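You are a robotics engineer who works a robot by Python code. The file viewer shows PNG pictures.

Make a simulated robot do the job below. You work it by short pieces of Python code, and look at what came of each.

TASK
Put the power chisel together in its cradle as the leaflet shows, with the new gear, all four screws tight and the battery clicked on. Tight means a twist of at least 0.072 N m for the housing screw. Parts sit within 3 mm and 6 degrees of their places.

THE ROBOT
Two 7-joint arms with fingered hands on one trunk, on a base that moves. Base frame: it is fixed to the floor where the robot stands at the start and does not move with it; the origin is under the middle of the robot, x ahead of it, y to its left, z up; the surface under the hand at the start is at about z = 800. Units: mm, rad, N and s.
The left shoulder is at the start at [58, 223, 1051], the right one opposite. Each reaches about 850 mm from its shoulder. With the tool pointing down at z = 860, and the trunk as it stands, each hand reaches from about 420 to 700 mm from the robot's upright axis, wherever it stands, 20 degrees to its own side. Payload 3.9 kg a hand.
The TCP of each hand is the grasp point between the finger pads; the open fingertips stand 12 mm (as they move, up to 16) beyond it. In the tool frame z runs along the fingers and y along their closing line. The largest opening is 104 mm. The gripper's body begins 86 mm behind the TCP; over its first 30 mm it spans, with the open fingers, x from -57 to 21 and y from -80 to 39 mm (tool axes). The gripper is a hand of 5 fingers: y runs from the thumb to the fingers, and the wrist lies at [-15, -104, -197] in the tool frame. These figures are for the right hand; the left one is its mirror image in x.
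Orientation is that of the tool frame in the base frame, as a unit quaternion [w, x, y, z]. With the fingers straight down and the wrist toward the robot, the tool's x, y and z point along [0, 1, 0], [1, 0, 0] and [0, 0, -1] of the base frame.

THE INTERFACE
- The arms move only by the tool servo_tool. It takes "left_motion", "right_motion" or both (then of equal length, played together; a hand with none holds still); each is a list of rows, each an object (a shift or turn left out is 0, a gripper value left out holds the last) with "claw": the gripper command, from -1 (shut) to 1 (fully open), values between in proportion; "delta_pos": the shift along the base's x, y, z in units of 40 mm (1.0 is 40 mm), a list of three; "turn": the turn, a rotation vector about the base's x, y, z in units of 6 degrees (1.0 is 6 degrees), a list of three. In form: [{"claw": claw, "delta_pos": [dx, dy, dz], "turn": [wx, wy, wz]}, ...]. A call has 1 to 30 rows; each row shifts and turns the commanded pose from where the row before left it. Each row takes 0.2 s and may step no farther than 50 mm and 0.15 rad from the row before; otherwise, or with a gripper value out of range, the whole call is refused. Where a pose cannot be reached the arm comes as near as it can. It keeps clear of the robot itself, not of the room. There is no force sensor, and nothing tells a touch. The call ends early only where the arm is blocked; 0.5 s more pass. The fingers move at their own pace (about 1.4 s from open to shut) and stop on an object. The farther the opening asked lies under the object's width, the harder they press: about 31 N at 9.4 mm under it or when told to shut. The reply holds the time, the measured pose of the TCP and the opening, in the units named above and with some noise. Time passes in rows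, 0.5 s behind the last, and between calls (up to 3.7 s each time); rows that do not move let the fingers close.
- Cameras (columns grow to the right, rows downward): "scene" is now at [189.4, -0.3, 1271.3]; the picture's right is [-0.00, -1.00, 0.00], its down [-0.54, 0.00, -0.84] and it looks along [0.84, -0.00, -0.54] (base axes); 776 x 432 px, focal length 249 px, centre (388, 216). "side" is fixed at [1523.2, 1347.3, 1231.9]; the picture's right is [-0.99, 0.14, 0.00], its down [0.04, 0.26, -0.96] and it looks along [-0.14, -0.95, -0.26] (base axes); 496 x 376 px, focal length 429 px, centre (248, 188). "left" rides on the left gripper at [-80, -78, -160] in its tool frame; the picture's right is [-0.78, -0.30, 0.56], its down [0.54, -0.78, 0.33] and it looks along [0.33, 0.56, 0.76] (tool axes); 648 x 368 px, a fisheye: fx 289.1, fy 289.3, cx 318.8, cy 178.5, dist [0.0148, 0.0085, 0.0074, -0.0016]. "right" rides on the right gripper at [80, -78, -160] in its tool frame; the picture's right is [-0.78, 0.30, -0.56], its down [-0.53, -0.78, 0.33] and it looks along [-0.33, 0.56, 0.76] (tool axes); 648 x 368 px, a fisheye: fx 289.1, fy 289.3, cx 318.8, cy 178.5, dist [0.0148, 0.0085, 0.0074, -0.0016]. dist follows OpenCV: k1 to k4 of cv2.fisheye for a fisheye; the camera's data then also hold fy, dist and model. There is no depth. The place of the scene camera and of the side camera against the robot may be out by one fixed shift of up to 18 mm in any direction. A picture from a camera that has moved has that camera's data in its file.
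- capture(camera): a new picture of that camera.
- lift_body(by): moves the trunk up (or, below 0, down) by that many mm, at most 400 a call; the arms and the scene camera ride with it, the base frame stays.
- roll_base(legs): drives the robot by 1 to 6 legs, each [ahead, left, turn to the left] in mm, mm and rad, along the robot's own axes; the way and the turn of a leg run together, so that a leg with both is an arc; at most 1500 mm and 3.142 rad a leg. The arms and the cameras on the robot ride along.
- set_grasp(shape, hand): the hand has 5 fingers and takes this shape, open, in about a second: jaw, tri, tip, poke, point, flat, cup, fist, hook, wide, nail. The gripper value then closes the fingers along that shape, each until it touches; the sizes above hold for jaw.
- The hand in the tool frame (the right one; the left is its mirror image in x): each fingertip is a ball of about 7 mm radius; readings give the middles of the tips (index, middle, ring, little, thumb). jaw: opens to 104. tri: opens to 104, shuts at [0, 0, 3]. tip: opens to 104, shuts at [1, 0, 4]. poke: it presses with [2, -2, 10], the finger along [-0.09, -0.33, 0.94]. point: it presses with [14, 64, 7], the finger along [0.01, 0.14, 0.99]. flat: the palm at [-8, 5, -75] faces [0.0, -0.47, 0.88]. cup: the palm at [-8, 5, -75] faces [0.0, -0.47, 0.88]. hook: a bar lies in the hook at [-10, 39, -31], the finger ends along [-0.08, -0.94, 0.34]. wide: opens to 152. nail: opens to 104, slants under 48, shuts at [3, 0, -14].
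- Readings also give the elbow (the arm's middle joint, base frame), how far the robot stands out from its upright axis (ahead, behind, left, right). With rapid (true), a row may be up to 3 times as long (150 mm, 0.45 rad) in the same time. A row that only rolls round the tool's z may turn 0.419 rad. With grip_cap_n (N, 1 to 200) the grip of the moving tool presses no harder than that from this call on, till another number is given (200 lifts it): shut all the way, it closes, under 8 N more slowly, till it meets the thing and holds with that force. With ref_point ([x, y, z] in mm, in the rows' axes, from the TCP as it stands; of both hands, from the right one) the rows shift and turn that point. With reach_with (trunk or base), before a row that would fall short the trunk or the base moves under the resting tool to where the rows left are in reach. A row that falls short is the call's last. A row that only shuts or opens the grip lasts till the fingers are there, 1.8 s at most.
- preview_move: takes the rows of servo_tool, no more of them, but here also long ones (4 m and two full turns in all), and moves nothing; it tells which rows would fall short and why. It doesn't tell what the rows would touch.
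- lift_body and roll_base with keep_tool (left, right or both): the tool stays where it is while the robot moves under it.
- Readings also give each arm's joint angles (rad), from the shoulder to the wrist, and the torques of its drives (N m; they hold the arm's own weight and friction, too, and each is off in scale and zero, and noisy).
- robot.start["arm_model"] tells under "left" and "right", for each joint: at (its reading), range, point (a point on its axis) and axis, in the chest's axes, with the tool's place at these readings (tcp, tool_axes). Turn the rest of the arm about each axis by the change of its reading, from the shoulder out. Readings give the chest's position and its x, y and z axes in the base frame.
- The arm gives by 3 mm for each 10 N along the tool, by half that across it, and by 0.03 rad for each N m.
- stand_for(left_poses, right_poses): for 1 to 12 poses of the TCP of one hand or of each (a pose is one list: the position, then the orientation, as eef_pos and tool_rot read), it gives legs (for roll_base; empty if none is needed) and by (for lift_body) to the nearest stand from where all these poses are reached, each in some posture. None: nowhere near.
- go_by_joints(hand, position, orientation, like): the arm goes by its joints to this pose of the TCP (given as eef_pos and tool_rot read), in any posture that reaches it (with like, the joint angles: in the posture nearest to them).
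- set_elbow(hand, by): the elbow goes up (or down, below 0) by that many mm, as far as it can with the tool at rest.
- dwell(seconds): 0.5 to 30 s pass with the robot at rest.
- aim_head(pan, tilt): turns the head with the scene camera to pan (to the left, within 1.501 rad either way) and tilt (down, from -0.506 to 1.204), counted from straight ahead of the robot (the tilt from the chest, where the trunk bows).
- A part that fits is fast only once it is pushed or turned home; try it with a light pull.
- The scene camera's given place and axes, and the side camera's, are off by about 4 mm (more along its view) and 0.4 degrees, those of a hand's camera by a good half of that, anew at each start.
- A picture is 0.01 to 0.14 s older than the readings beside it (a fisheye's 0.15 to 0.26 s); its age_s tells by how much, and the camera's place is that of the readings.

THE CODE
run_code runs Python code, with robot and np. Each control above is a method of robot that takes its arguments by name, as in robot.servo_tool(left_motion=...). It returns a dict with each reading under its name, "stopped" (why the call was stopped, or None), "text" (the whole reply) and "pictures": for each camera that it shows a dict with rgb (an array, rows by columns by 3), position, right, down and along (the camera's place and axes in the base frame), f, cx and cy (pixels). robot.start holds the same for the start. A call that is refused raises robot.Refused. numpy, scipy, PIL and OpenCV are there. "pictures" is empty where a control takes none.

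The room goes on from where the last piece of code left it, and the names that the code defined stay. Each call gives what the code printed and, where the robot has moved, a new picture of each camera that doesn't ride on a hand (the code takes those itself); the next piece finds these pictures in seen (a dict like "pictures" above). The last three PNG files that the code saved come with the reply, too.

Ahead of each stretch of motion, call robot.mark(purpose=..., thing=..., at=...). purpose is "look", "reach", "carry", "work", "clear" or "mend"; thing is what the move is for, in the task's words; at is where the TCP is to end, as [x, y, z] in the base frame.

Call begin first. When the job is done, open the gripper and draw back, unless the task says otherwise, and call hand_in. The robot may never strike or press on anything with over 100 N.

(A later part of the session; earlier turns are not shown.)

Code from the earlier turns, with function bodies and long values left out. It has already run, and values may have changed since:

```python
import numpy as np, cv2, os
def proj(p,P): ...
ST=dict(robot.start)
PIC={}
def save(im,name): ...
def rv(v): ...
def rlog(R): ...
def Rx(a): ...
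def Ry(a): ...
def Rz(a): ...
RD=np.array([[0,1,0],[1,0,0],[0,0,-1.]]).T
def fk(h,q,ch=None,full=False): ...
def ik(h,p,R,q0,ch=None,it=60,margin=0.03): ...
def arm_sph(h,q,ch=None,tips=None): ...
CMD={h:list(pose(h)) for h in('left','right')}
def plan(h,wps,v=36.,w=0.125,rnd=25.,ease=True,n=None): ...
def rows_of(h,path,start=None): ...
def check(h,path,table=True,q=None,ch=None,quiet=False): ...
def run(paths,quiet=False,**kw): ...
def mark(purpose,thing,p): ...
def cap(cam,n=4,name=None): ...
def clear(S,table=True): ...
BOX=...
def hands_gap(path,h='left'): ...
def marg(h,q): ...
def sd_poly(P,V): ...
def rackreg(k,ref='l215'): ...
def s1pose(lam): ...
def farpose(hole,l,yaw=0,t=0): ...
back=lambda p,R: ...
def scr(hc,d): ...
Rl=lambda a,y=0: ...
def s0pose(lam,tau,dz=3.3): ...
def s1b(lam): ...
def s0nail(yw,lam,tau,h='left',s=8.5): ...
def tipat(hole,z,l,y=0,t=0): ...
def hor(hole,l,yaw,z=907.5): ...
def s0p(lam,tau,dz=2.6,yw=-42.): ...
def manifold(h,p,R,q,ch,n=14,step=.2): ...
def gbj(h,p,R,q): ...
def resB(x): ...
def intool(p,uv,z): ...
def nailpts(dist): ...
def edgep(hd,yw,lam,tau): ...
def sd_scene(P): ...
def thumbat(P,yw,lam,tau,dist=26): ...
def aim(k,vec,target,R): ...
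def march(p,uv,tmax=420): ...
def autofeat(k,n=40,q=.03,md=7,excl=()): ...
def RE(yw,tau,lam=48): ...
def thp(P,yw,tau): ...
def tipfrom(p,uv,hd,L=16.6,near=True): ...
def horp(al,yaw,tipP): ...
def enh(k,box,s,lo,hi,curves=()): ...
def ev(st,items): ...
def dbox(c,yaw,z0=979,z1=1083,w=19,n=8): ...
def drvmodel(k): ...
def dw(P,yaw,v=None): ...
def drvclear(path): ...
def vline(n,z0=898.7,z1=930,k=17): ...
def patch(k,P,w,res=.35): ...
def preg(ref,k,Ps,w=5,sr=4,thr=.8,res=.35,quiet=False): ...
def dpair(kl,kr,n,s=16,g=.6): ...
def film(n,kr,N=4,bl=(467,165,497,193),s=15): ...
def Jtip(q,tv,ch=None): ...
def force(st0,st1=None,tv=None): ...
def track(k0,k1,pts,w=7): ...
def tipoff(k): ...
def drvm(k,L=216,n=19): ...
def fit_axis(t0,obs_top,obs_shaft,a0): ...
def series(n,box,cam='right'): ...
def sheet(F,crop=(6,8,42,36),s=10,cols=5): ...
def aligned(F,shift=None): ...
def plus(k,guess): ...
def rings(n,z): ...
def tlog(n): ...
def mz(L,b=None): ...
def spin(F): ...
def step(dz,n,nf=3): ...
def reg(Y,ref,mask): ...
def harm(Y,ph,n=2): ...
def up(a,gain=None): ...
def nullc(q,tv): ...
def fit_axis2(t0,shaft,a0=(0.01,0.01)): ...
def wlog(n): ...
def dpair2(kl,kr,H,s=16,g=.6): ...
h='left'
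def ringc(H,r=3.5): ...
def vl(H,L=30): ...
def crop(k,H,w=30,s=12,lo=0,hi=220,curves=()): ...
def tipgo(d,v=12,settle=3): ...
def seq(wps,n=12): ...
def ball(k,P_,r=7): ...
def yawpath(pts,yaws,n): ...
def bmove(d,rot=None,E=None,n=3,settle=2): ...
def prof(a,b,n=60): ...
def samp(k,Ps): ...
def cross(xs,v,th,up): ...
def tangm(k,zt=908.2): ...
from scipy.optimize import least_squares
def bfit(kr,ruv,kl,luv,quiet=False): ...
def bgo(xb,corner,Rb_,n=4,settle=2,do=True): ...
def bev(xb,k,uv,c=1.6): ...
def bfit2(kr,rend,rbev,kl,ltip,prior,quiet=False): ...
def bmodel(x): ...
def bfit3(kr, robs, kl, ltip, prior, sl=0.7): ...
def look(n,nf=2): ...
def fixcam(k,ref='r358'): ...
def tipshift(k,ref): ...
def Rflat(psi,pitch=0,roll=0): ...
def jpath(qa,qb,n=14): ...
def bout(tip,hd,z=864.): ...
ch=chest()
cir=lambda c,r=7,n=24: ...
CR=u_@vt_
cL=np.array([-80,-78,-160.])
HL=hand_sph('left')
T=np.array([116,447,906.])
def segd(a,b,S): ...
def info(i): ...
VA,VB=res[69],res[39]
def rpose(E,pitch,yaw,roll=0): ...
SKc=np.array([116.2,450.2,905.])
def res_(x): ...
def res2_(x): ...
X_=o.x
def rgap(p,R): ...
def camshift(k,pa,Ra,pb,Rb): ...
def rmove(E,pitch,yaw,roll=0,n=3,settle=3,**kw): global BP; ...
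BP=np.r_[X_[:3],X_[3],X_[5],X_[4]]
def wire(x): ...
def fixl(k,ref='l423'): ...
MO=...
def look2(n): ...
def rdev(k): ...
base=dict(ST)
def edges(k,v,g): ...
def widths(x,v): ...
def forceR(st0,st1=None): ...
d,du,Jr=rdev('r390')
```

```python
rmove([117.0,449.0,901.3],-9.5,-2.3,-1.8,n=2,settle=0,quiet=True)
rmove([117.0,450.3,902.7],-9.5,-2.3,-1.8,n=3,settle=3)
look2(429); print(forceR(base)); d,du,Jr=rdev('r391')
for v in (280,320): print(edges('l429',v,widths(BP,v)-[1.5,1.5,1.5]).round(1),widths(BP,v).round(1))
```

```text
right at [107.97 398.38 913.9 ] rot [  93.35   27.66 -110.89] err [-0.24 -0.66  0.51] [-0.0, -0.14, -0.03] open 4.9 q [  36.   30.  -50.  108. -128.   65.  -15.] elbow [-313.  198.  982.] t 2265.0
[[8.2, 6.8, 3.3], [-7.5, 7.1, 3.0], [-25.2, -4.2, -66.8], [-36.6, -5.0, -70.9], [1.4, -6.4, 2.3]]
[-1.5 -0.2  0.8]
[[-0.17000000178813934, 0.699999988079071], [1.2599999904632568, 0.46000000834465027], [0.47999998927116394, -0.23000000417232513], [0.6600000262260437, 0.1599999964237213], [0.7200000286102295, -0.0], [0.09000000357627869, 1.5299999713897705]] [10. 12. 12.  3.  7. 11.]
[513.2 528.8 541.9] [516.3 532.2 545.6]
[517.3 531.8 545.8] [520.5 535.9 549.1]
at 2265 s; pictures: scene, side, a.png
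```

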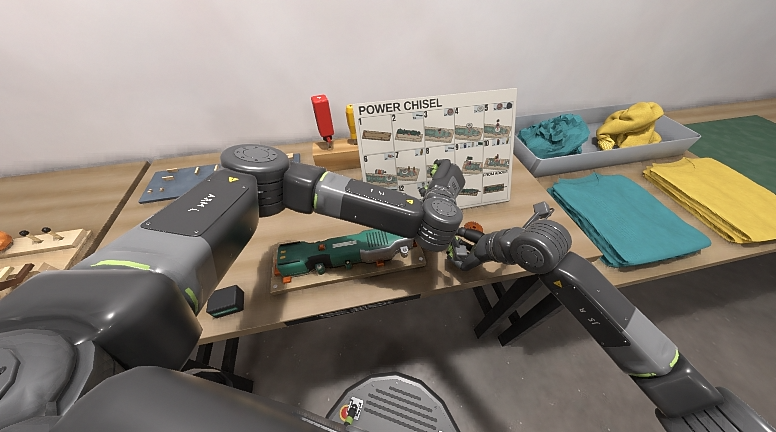

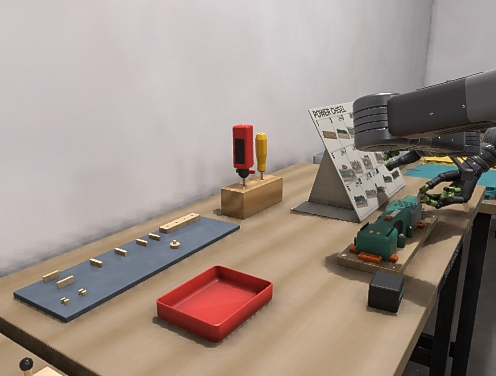

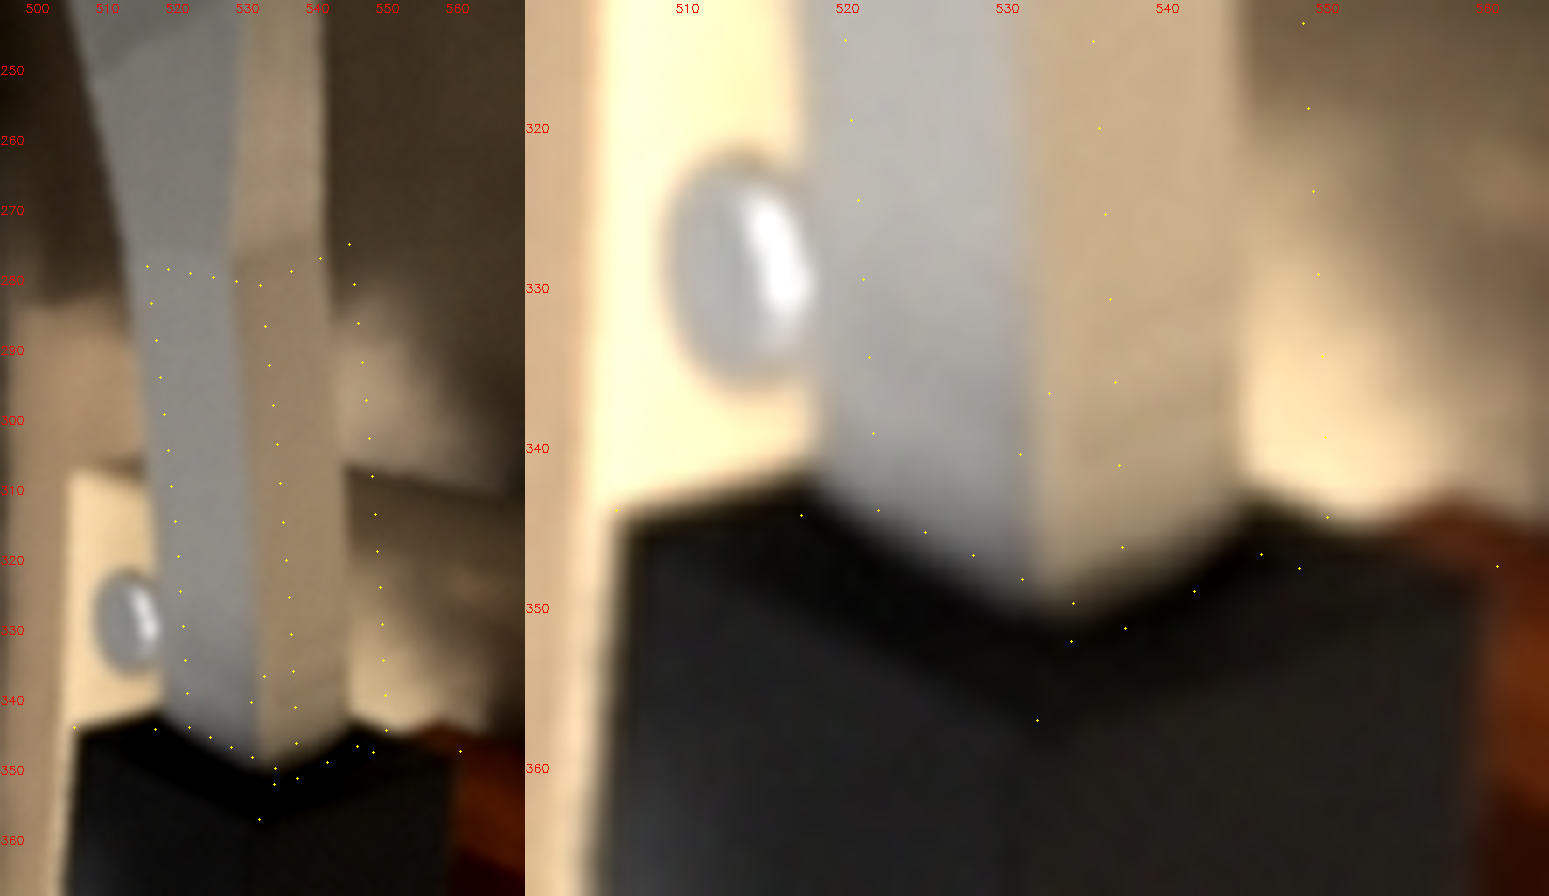

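```python
rmove([115.7,450.3,902.7],-9.5,-2.3,-1.8,n=3,settle=3)
look2(430); print(forceR(base)); d,du,Jr=rdev('r392')
for v in (280,320): print(edges('l430',v,widths(BP,v)-[3,3,3]).round(1),widths(BP,v).round(1))
```

```text
right at [106.5  398.53 912.6 ] rot [  93.35   27.66 -110.89] err [-0.42 -0.51 -0.79] [-0.0, -0.14, -0.03] open 4.9 q [  36.   30.  -50.  109. -128.   65.  -15.] elbow [-315.  195.  982.] t 2266.3
[[8.2, 6.8, 3.3], [-7.5, 7.1, 3.0], [-25.2, -4.2, -66.8], [-36.6, -5.0, -70.9], [1.4, -6.4, 2.3]]
[-1.  -0.2  0.5]
[[-0.36000001430511475, 1.0099999904632568], [1.0199999809265137, 0.5600000023841858], [0.4399999976158142, 0.07000000029802322], [0.6100000143051147, 0.46000000834465027], [0.30000001192092896, 0.28999999165534973], [-0.10000000149011612, 2.069999933242798]] [11. 13. 13.  3.  7. 10.]
[515.8 531.  545. ] [518.3 534.6 548. ]
[519.1 534.2 547.6] [522.5 538.2 551.4]
at 2266 s; pictures: scene, side, a.png
```

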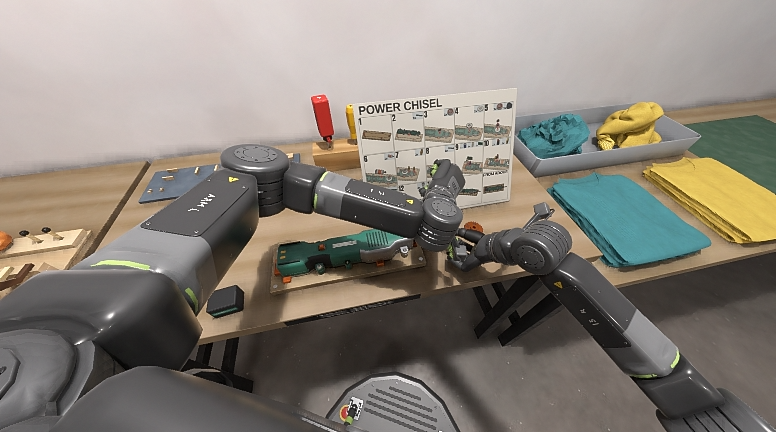

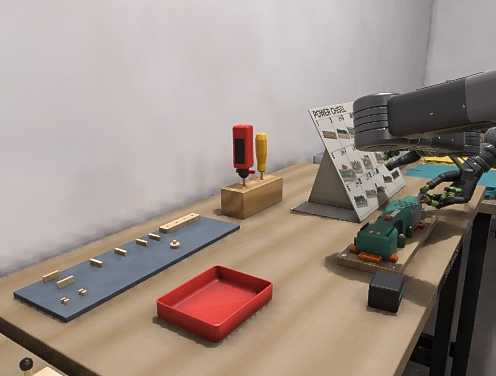

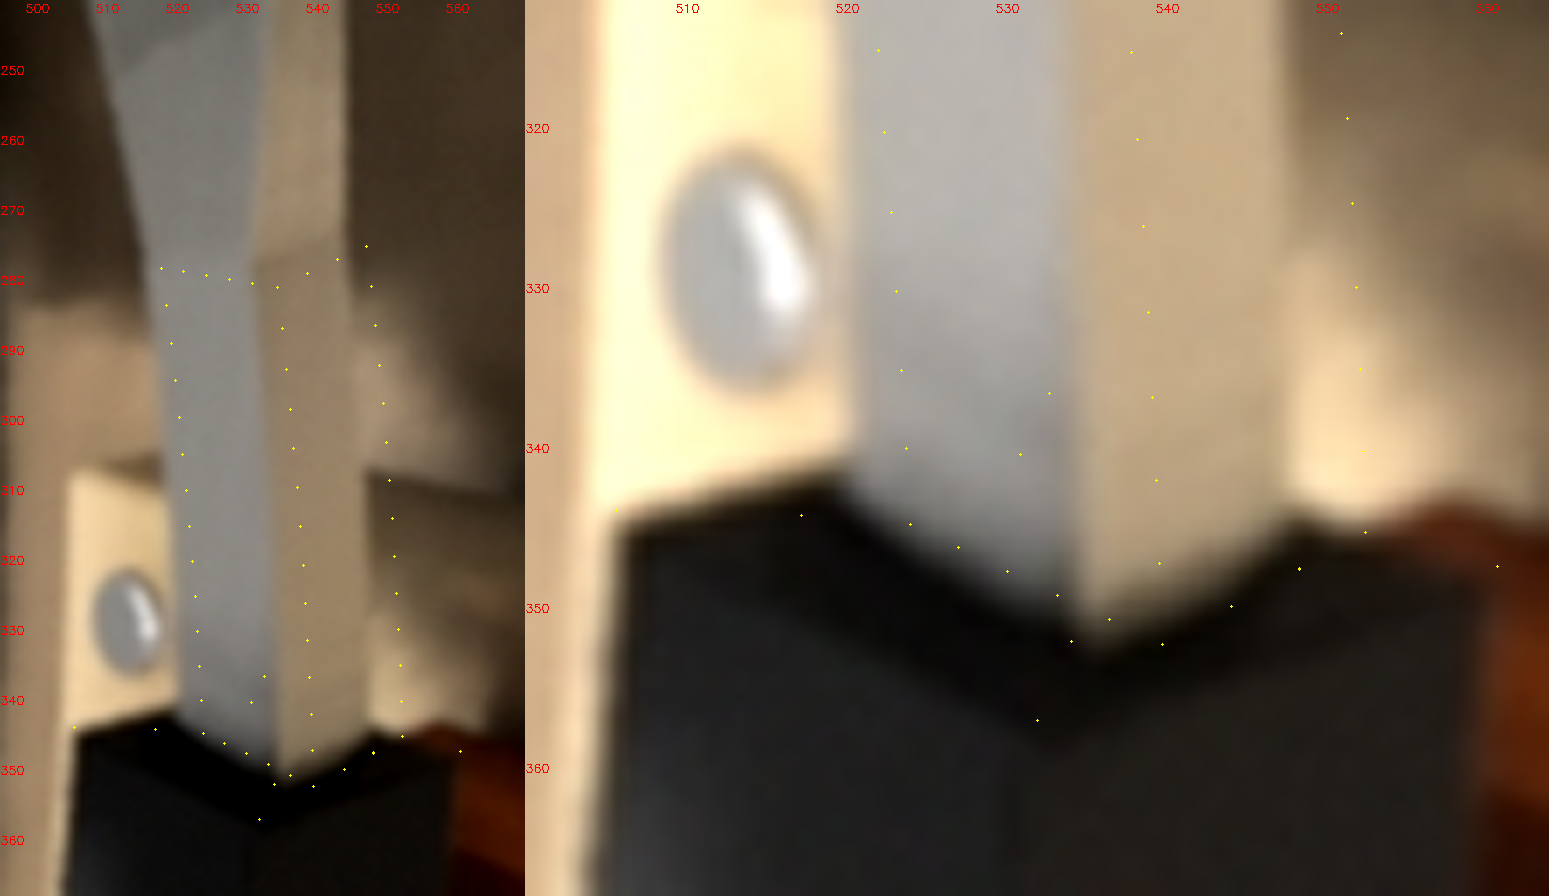

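```python
rmove([115.8,451.3,903.9],-9.5,-2.3,-1.8,n=3,settle=0,quiet=True)
rmove([115.8,453.4,904.2],-8.5,-2.0,-1.8,n=4,settle=2)
look2(431); print(forceR(base))
```

```text
right at [108.91 400.03 914.  ] rot [  93.53   29.23 -111.  ] err [ 1.63 -1.88  0.02] [0.11, 0.24, 0.05] open 5.1 q [  36.   30.  -50.  108. -127.   65.  -15.] elbow [-315.  195.  982.] t 2268.3
[[8.2, 6.8, 3.3], [-7.5, 7.1, 3.0], [-25.2, -4.2, -66.8], [-36.6, -5.0, -70.9], [1.4, -6.4, 2.3]]
[-0.7 -3.   0.3]
at 2268 s; pictures: scene, side, a.png
```

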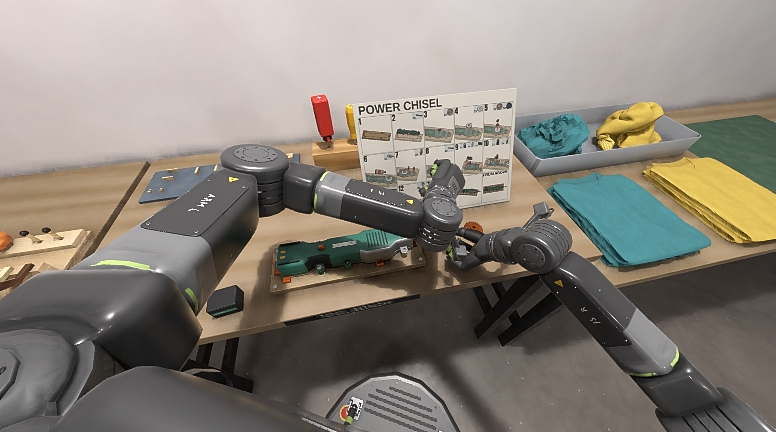

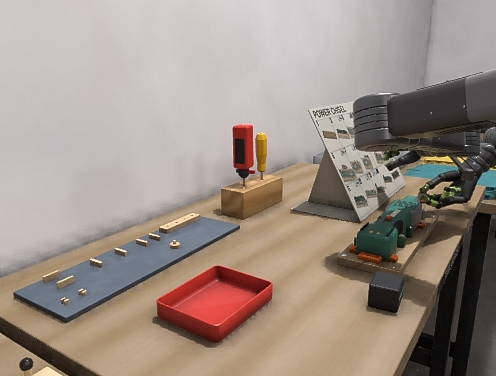

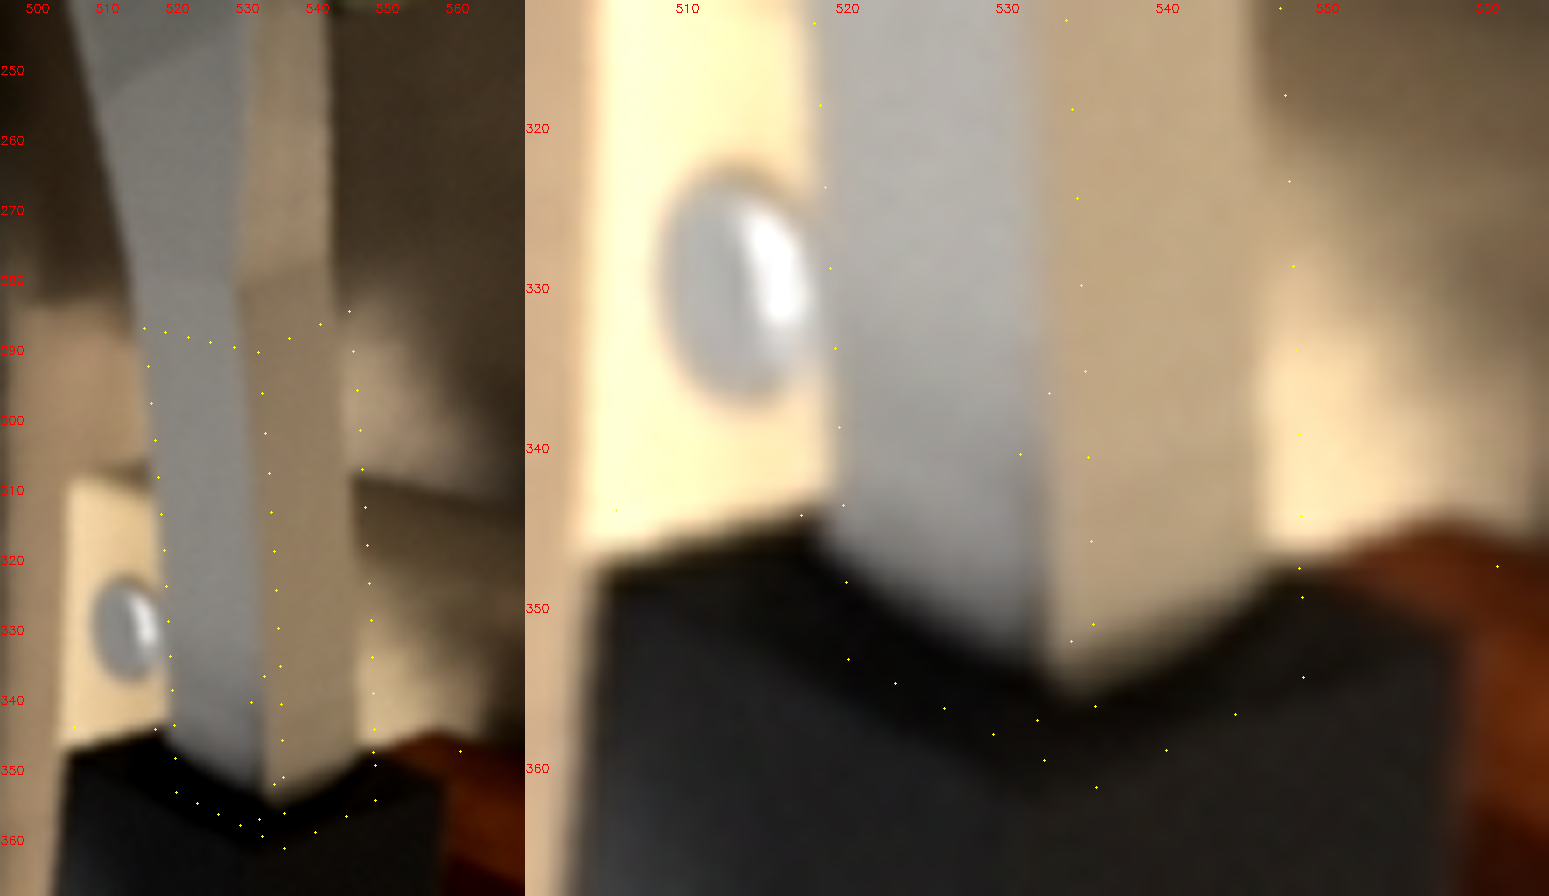

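```python
qr=np.array(ST['right_joint angles']); ql=np.array(ST['left_joint angles'])
SR=np.vstack([arm_sph('right',qr),arm_sph('right',ik('right',*rpose([116.2,468,905],0,0),qr)[0])])
cand=[]; rng=np.random.default_rng(2)
for it in range(30000):
    D=rng.uniform(95,140); dv=np.array([rng.uniform(-.12,.08),rng.uniform(-.45,-.1),1]); dv/=np.linalg.norm(dv); c=T+D*dv
    uu,vv=rng.uniform(60,270),rng.uniform(-150,140); th_=np.hypot(uu,vv)/289
    dc=np.array([np.sin(th_)*uu/np.hypot(uu,vv),np.sin(th_)*vv/np.hypot(uu,vv),np.cos(th_)]); dt=CR@dc
    axx=np.cross(dt,-dv); R=rv(axx/np.linalg.norm(axx)*np.arccos(np.clip(dt@-dv,-1,1))); R=rv(-dv*rng.uniform(0,6.283))@R
    ang=np.degrees(np.linalg.norm(rlog(R@CMD[h][1].T)))
    if ang>100: continue
    p=c-R@cL; S=np.c_[p+HL[:,:3]@R.T,HL[:,3]]
    if segd(c,T,S[:-2])<12 or min(v[0] for v in clear(S).values())<16: continue
    if (np.linalg.norm(S[:,None,:3]-SR[None,:,:3],axis=2)-S[:,None,3]-SR[None,:,3]).min()<16: continue
    cand.append((D+ang*.3,D,ang,uu,vv,p,R,dv))
cand.sort(key=lambda c:c[0]); res2=[]
for c in cand[:150]:
    q,e1,e2=ik('left',c[5],c[6],ql,ch,it=40)
    if e1>.5 or e2>.003 or marg('left',q)<10: continue
    S=arm_sph('left',q,ch); m=min(v[0] for v in clear(S).values())
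    if m<16: continue
    res2.append(c); print(len(res2)-1,np.round(c[1:5]),c[7].round(2),c[5].round(0),np.degrees(rlog(c[6]@RD.T)).round(0),np.degrees(q).round(0),m)
    if len(res2)>12: break
```

```text
0 [107.  70. 264. 107.] [ 0.01 -0.15  0.99] [183. 312. 872.] [   5.  -12. -113.] [  81.   14. -102.   60.  114.  -37.  -55.] 17.0
1 [108.  71. 265. 105.] [ 0.03 -0.14  0.99] [181. 311. 872.] [   4.  -12. -114.] [  81.   13. -101.   59.  116.  -39.  -58.] 17.0
2 [104.  89. 257. -93.] [-0.11 -0.11  0.99] [164. 291. 894.] [  47.  -33. -146.] [  99.    2. -127.   71.  109.  -29.  -74.] 26.0
3 [ 105.   88.  245. -127.] [-0.06 -0.12  0.99] [180. 292. 896.] [  51.  -31. -145.] [  99.    1. -127.   69.  104.  -31.  -70.] 26.0
4 [111.  78. 263. 132.] [ 0.07 -0.14  0.99] [159. 300. 876.] [  -6.  -10. -117.] [ 77.  12. -94.  54. 123. -45. -68.] 16.0
5 [ 108.   88.  267. -110.] [-0.07 -0.15  0.99] [170. 285. 897.] [  47.  -32. -146.] [  98.    2. -125.   68.  109.  -31.  -75.] 30.0
6 [ 108.   89.  261. -102.] [ 0.02 -0.11  0.99] [164. 287. 895.] [  38.  -32. -147.] [  92.    6. -116.   66.  111.  -36.  -83.] 30.0
7 [113.  79. 246. 116.] [-0.11 -0.12  0.99] [147. 305. 877.] [   7.  -13. -126.] [  82.   11. -103.   61.  118.  -43.  -67.] 21.0
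8 [ 110.   89.  211. -131.] [-0.09 -0.1   0.99] [191. 308. 895.] [  59.  -25. -143.] [  97.    2. -124.   70.   92.  -39.  -62.] 18.0
9 [ 111.   86.  262. -113.] [-0.1  -0.25  0.96] [189. 294. 889.] [  54.  -23. -141.] [  94.    0. -121.   64.   96.  -41.  -65.] 17.0
10 [ 109.   92.  264. -122.] [-0.06 -0.2   0.98] [168. 283. 892.] [  49.  -31. -149.] [  96.    0. -124.   66.  109.  -34.  -78.] 24.0
11 [114.  80. 257.  -4.] [ 0.04 -0.11  0.99] [176. 311. 878.] [  21.  -15. -133.] [  86.    8. -108.   58.  114.  -45.  -71.] 18.0
12 [ 111.   92.  241. -110.] [ 0.06 -0.14  0.99] [169. 295. 884.] [  40.  -25. -149.] [  92.    3. -118.   61.  115.  -41.  -85.] 19.0
at 2268 s; pictures: none, as the robot has not moved
```

```python
BOX['gear']=([112,272,860],[156,316,876])
VC=res2[5]
pl=plan(h,[(VA[5]+[-8,-10,10],Rz(-12)@VA[6],None),(VC[5]+[0,0,4],VC[6],None)])
q1=check(h,pl); print(marg(h,q1),hands_gap(pl))
print(robot.preview_move(left_motion=rows_of('left',pl))['text'][:200])
```

```text
left 16 rows; ik err 0.0 q [  90.    6. -111.   69.   94.  -40.  -72.] {'leaf': (36.0, 16, 13), 'gear': (18.0, 0, 15), 'table': (34.0, 0, 15)}
28.995370020717562 12
every row is in reach
left fingertips at the last pose, as now bent (base frame): [[878.0, 259.0, 901.0], [884.0, 268.0, 942.0], [878.0, 259.0, 957.0], [873.0, 254.0, 968.0], [909.0, 255.0, 919.0]]
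at 2268 s; pictures: scene, side
```

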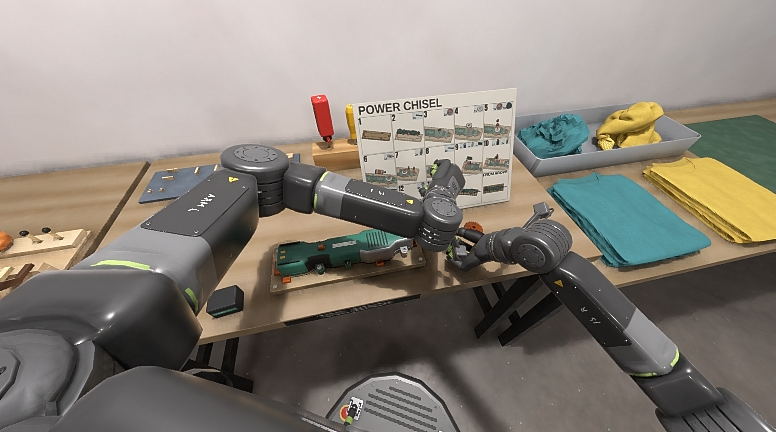

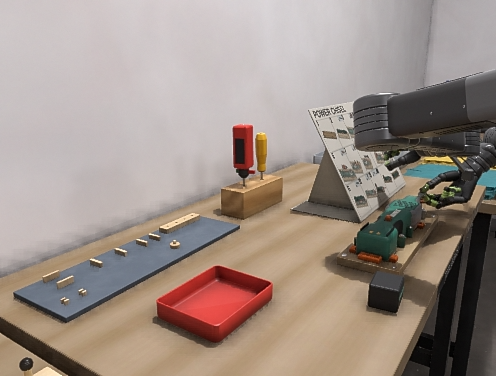

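```python
cap('left',2,'l432')
mark('look','blade',VC[5]+[0,0,4])
run({h:pl+[pl[-1]]*3})
cap('left',3,'l433'); cap('right',1,'r393')
uv=proj(PIC['l433'],T[None])[0]; print(uv); u0,v0=int(uv[0]),int(uv[1])
save(np.hstack([enh('l433',(u0-95,max(v0-60,0),u0+45,v0+75),6,10,220)[:780],enh('l433',(u0-28,v0-32,u0+36,v0+33),12,5,120)[:780]]),'a.png')
save(np.hstack([enh('l431',(498,318,566,368),11,5,120),enh('l432',(498,318,566,368),11,5,120)]),'b.png')
```

```text
left at [170.83 286.3  901.4 ] rot [  46.76  -32.49 -145.65] err [1.11 1.01 0.22] [0.04, -0.18, -0.11] open 20.6 q [  90.    7. -110.   70.   91.  -41.  -71.] elbow [ 115.  663. 1203.] t 2272.8
[596.8   58.66]
at 2273 s; pictures: scene, side, a.png, b.png
```

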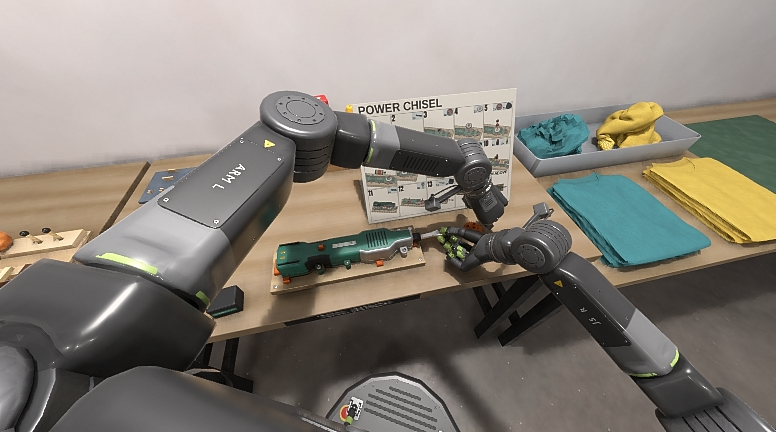

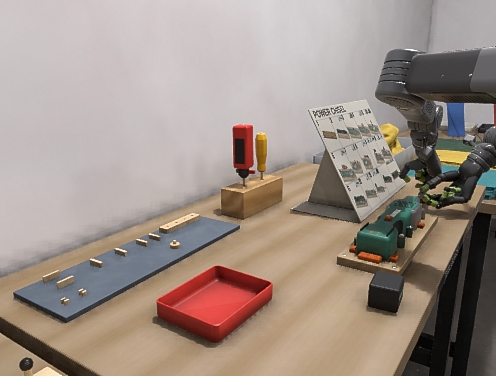

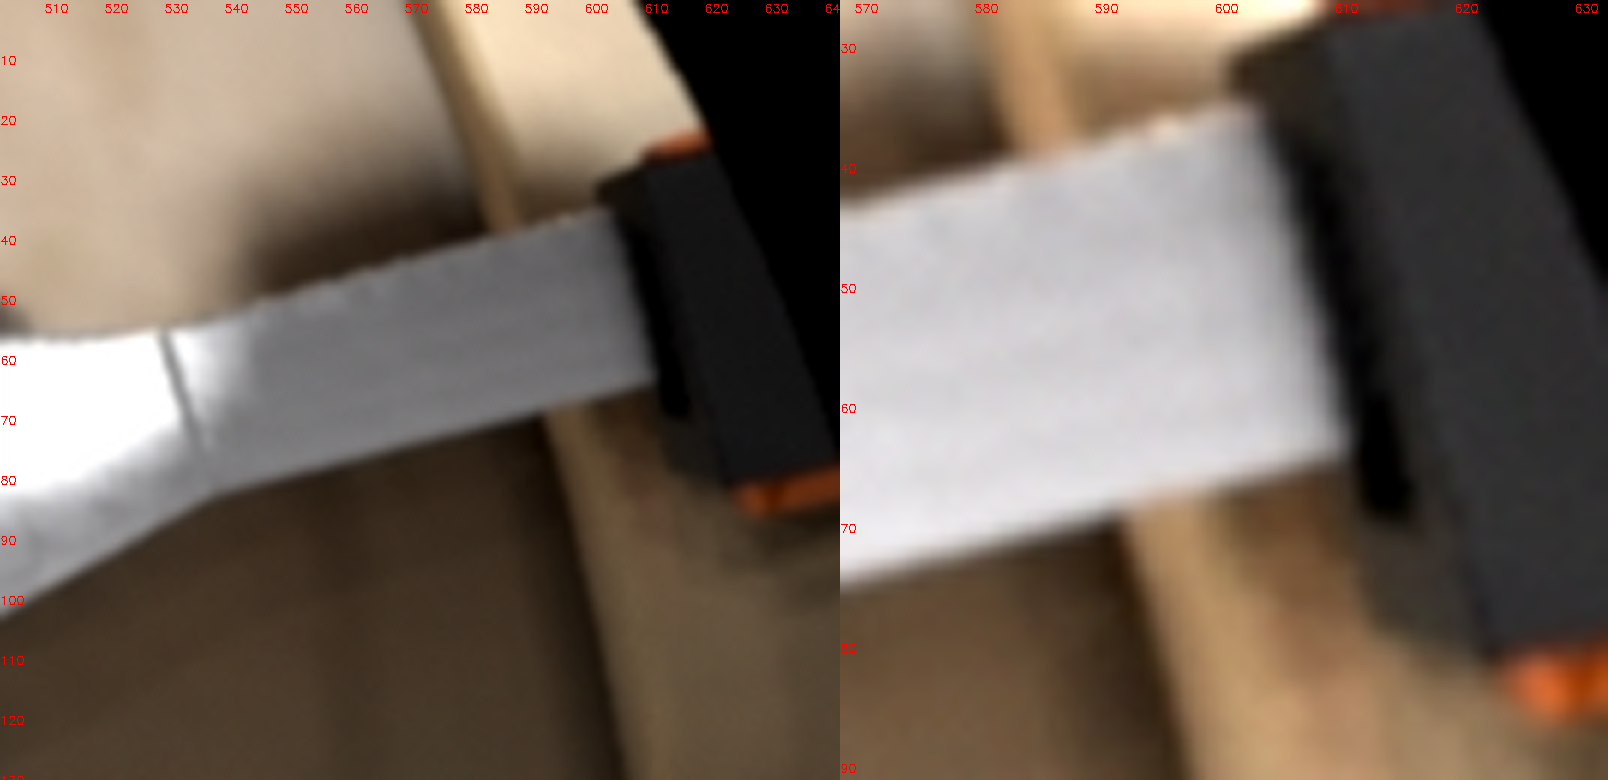

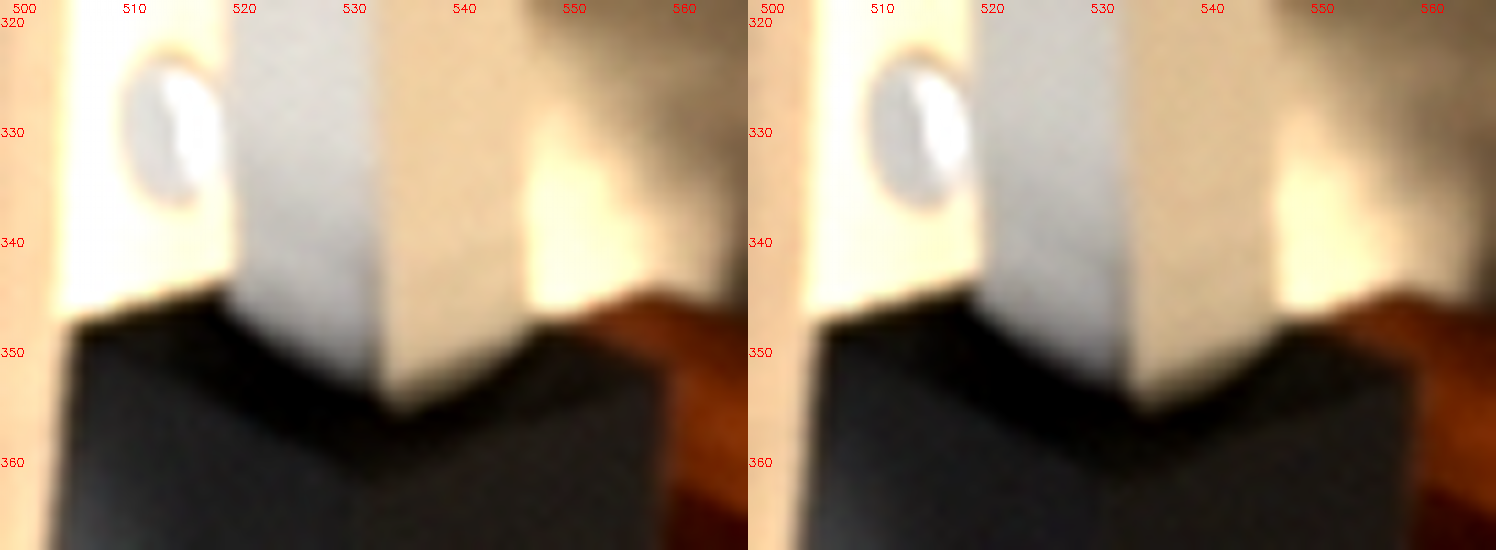

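```python
Jc=np.array([(proj(PIC['l433'],T[None]+e)-proj(PIC['l433'],T[None]))[0] for e in np.eye(3)]).T; print(Jc.round(2))
sg=-1 if Jc[1,0]>0 else 1   # sign of X at the picture's top
blkC=[((sg,1),(608,28.3)),((-sg,1),(621.8,81)),((sg,-1),(600.3,31.3)),((-sg,-1),(612,78.5))]
mouC=[((-sg,1),(615.7,68)),((-sg,-1),(611.2,68.8))]
blkB2=[((1,1),(503.9,347.1)),((-1,1),(530.3,360.5)),((-1,-1),(559,351.3))]
w,L,t=X_[6:9]
def ldist(k,A,B,uv):
    Q=proj(PIC[k],np.linspace(A,B,30)); i=np.clip(np.linalg.norm(Q-uv,axis=1).argmin(),0,28); d=Q[i+1]-Q[i]; e=np.array(uv)-Q[i]; return (d[0]*e[1]-d[1]*e[0])/np.linalg.norm(d)
eB=[edges('l432',v,g) for v,g in ((286,(514,529.5,542.7)),(320,(517.6,532,545.5)))]; print(eB)
def res3(x):
    r=[]; Rb=Rz(x[4])@Rx(x[3])@Ry(x[5]); f=lambda m,o: x[:3]+Rb@np.array(m)+o; oB,oC=x[6:9],x[9:12]
    for k,o,bl,mo in (('l432',oB,blkB2,[]),('l433',oC,blkC,mouC)):
        for (sx,sz),uv in bl: r+=list((proj(PIC[k],(SKc+[sx*8.19,0,sz*6.68]+o)[None])[0]-uv)/.4)
        for (sx,sz),uv in mo: r+=list((proj(PIC[k],(SKc+[sx*x[12],0,sz*3.34]+o)[None])[0]-uv)/.5)
    for e,v in zip(eB,(286,320)):
        for j,(sx,sz) in enumerate(((1,1),(-1,1),(-1,-1))): r.append(ldist('l432',f([sx*w,-L,sz*t],oB),f([sx*w,2,sz*t],oB),(e[j],v))/.3)
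    r+=list((proj(PIC['l432'],f([-w,-L,t],oB)[None])[0]-(528.6,281.2))/.5)
    for sx,uvs in ((sg,((568,43.5),(595,36.2))),(-sg,((570,74.3),(608,64.8)))):
        for uv in uvs: r.append(ldist('l433',f([sx*w,-L,t],oC),f([sx*w,2,t],oC),uv)/.3)
    r+=list((proj(PIC['l433'],np.array([f([sg*w,-L,t],oC),f([-sg*w,-L,t],oC)]))-[(527.5,55.3),(536.5,82.5)]).ravel()/.5)
    r.append(ldist('l433',f([w,x[13],t-x[14]],oC),f([-w,x[13],t-x[14]],oC),(606.3,49))/.4)
    return r+list(x[6:12]/1.8)+[x[14]/.1]
o=least_squares(res3,np.r_[116,449,905,-8,-2,0,np.zeros(6),5.1,1.5,0]); Y_=o.x
print('start rel. mouth',(Y_[:3]-SKc).round(2),'pitch,yaw,roll',Y_[3:6].round(1),Y_[6:].round(2),'rms',np.sqrt(np.mean(o.fun**2)).round(2)); print(np.sqrt(np.diag(np.linalg.inv(o.jac.T@o.jac)))[:6].round(2)); print(BP)
save(enh('l433',(565,22,630,88),14,5,140,[wire(Y_[:6])+Y_[9:12],MO+Y_[9:12]]),'a.png')
```

```text
[[ 0.88  2.82  0.53]
 [ 3.09 -0.77  0.03]]
[array([514.33, 529.08, 542.81]), array([517.64, 531.97, 546.15])]
start rel. mouth [-2.26 -1.8   0.95] pitch,yaw,roll [-8.3 -1.2  1.3] [-0.19  0.7   0.23 -0.1   2.22 -1.36  4.34 -0.4  -0.  ] rms 1.06
[0.1  0.18 0.21 0.53 0.29 0.82]
[115.8 453.4 904.2  -8.5  -2.   -1.8]
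at 2273 s; pictures: a.png
```

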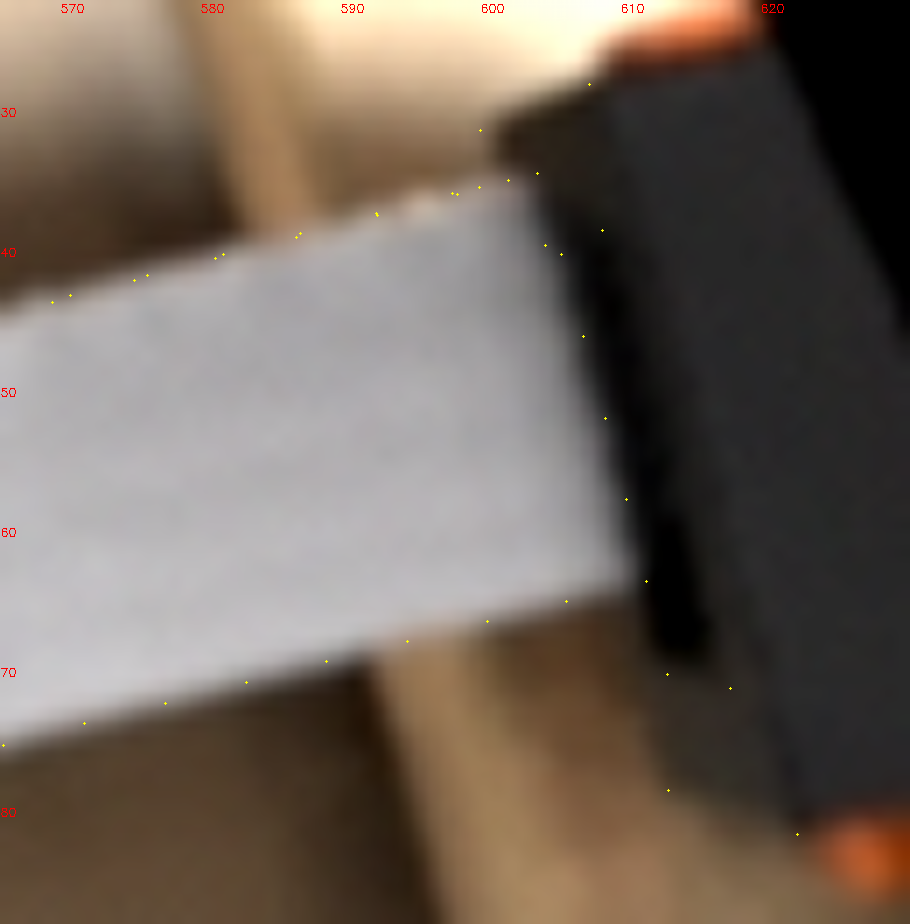

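```python
mark('work','blade',rpose([118,464,902],0,0)[0])
rmove([115.8,450.0,903.2],-9,-2.0,-1.8,n=3,settle=0,quiet=True)
rmove([118.0,449.6,900.6],-9.3,-1.2,-3.0,n=4,settle=3)
oC=Y_[9:12].copy()
def look3(n,x=None):
    cap('left',2,'l%d'%n); cap('right',1,'r%d'%(n-40)); k=fixl('l%d'%n,'l433')
    save(np.hstack([enh(k,(505,10,640,110),6,10,200),enh(k,(578,22,630,84),10,5,120)[:600]]),'a.png'); print(ST['right_fingertips'],forceR(base))
look3(434); d,du,Jr=rdev('r394')
```

```text
right at [111.02 397.09 910.3 ] rot [  93.75   28.89 -109.11] err [ 0.87 -1.03 -0.67] [0.4, 0.16, 0.06] open 4.8 q [  36.   30.  -50.  107. -126.   63.  -18.] elbow [-316.  197.  982.] t 2275.4
[[8.2, 6.8, 3.3], [-7.5, 7.1, 3.0], [-25.2, -4.2, -66.8], [-36.6, -5.0, -70.9], [1.4, -6.4, 2.3]] [-1.1 -0.2  0.6]
[[-0.019999999552965164, 0.8399999737739563], [-3.75, -0.5199999809265137], [-1.8600000143051147, -0.6299999952316284], [1.0399999618530273, 0.8100000023841858], [3.759999990463257, 15.140000343322754], [1.4600000381469727, -13.569999694824219]] [11. 20. 25.  4. 30. 38.]
at 2275 s; pictures: scene, side, a.png
```

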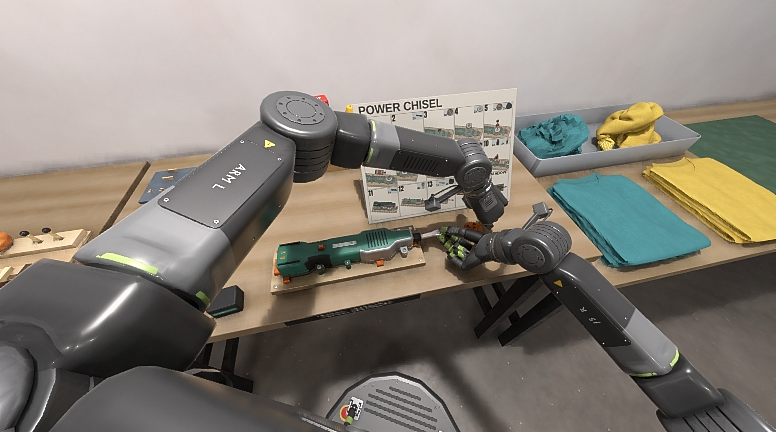

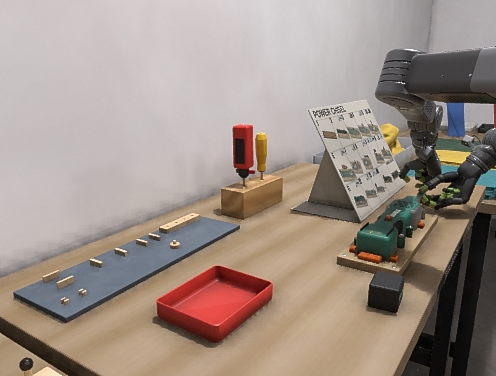

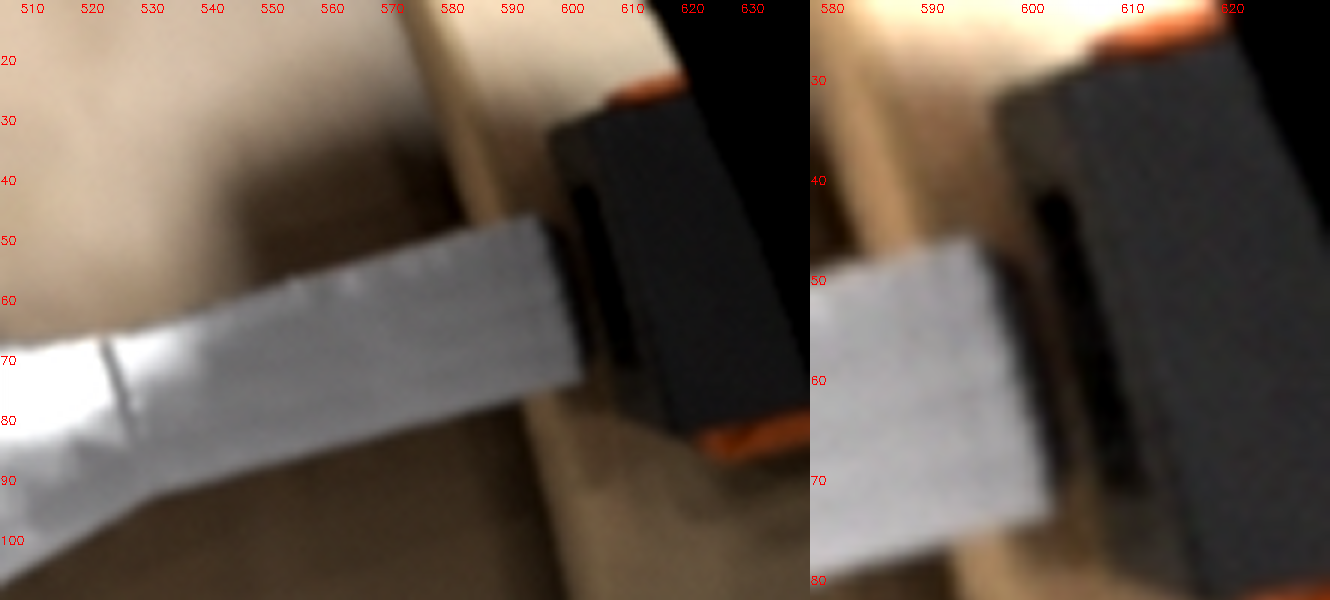

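```python
rmove([117.75,451.0,900.9],-9.3,-1.2,-3.0,n=2,settle=0,quiet=True)
rmove([117.7,452.5,901.9],-9.3,-1.2,-3.0,n=3,settle=0,quiet=True)
rmove([117.7,455.0,902.0],-7.8,-1.0,-3.0,n=4,settle=2)
look3(435)
```

```text
right at [109.63 401.63 909.6 ] rot [  94.48   29.73 -108.91] err [-0.4  -1.62 -1.41] [-0.22, -0.04, -0.09] open 3.6 q [  35.   30.  -50.  107. -126.   62.  -18.] elbow [-321.  198.  981.] t 2278.1
[[8.2, 6.8, 3.3], [-7.5, 7.1, 3.0], [-25.2, -4.2, -66.8], [-36.6, -5.0, -70.9], [1.4, -6.4, 2.3]] [-1.6 -0.8  1.2]
at 2278 s; pictures: scene, side, a.png
```

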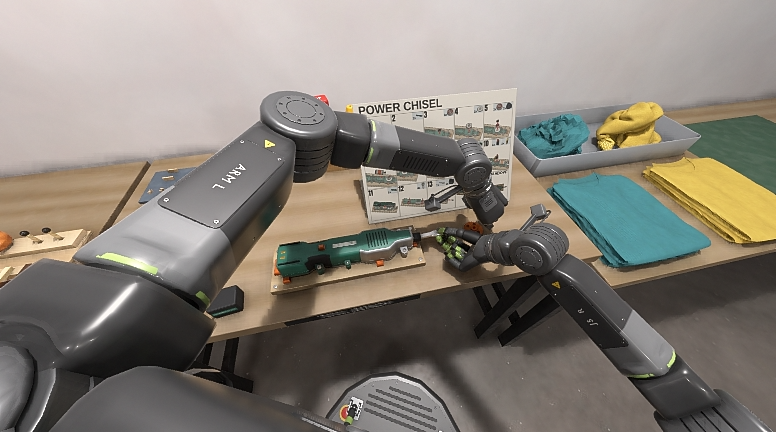

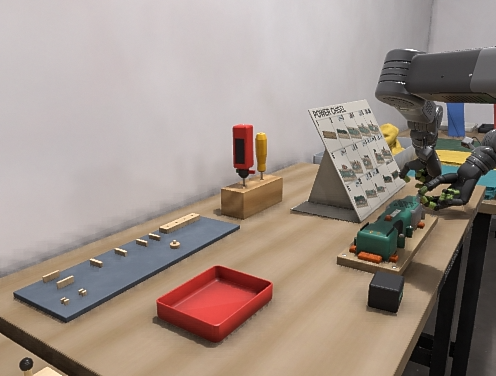

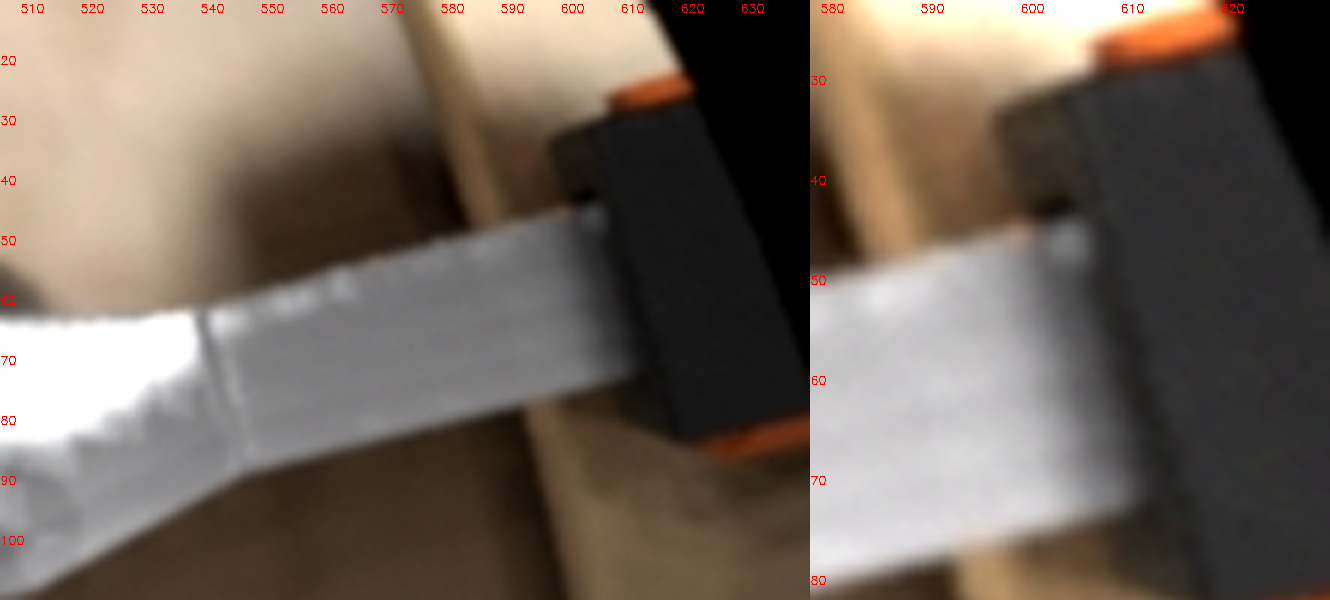

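```python
rgap(*rpose([117.3,462,901.8],-2.5,-0.5,-2.3)); rgap(*rpose([117.3,472,901.8],-2.2,-0.5,-2.3))
rmove([117.4,456.5,901.9],-4.5,-0.6,-2.6,n=4,settle=0,quiet=True)
rmove([117.3,462,901.8],-2.5,-0.5,-2.3,n=5,settle=2)
look3(436)
```

```text
[110.1 409.6 906.1] [  34.   29.  -49.  105. -120.   60.  -20.] gap 40.0 20 25 [115. 302. 985.  30.] [  42.  246. 1004.   24.] {'cradle': (26.0, 4), 'works': (43.0, 4), 'table': (7.0, 6)}
[110.1 419.5 905.8] [  33.   28.  -49.  105. -122.   60.  -19.] gap 34.0 20 25 [115. 302. 985.  30.] [  42.  255. 1003.   24.] {'cradle': (16.0, 4), 'works': (33.0, 4), 'table': (7.0, 6)}
right at [109.96 408.12 904.3 ] rot [  96.88   35.99 -109.4 ] err [-0.15 -1.45 -1.76] [-0.16, 0.13, -0.06] open 3.6 q [  34.   29.  -49.  105. -121.   60.  -20.] elbow [-319.  202.  978.] t 2280.7
[[8.2, 6.8, 3.3], [-7.5, 7.1, 3.0], [-25.2, -4.2, -66.8], [-36.6, -5.0, -70.9], [1.4, -6.4, 2.3]] [-0.3 -0.6 -0. ]
at 2281 s; pictures: scene, side, a.png
```

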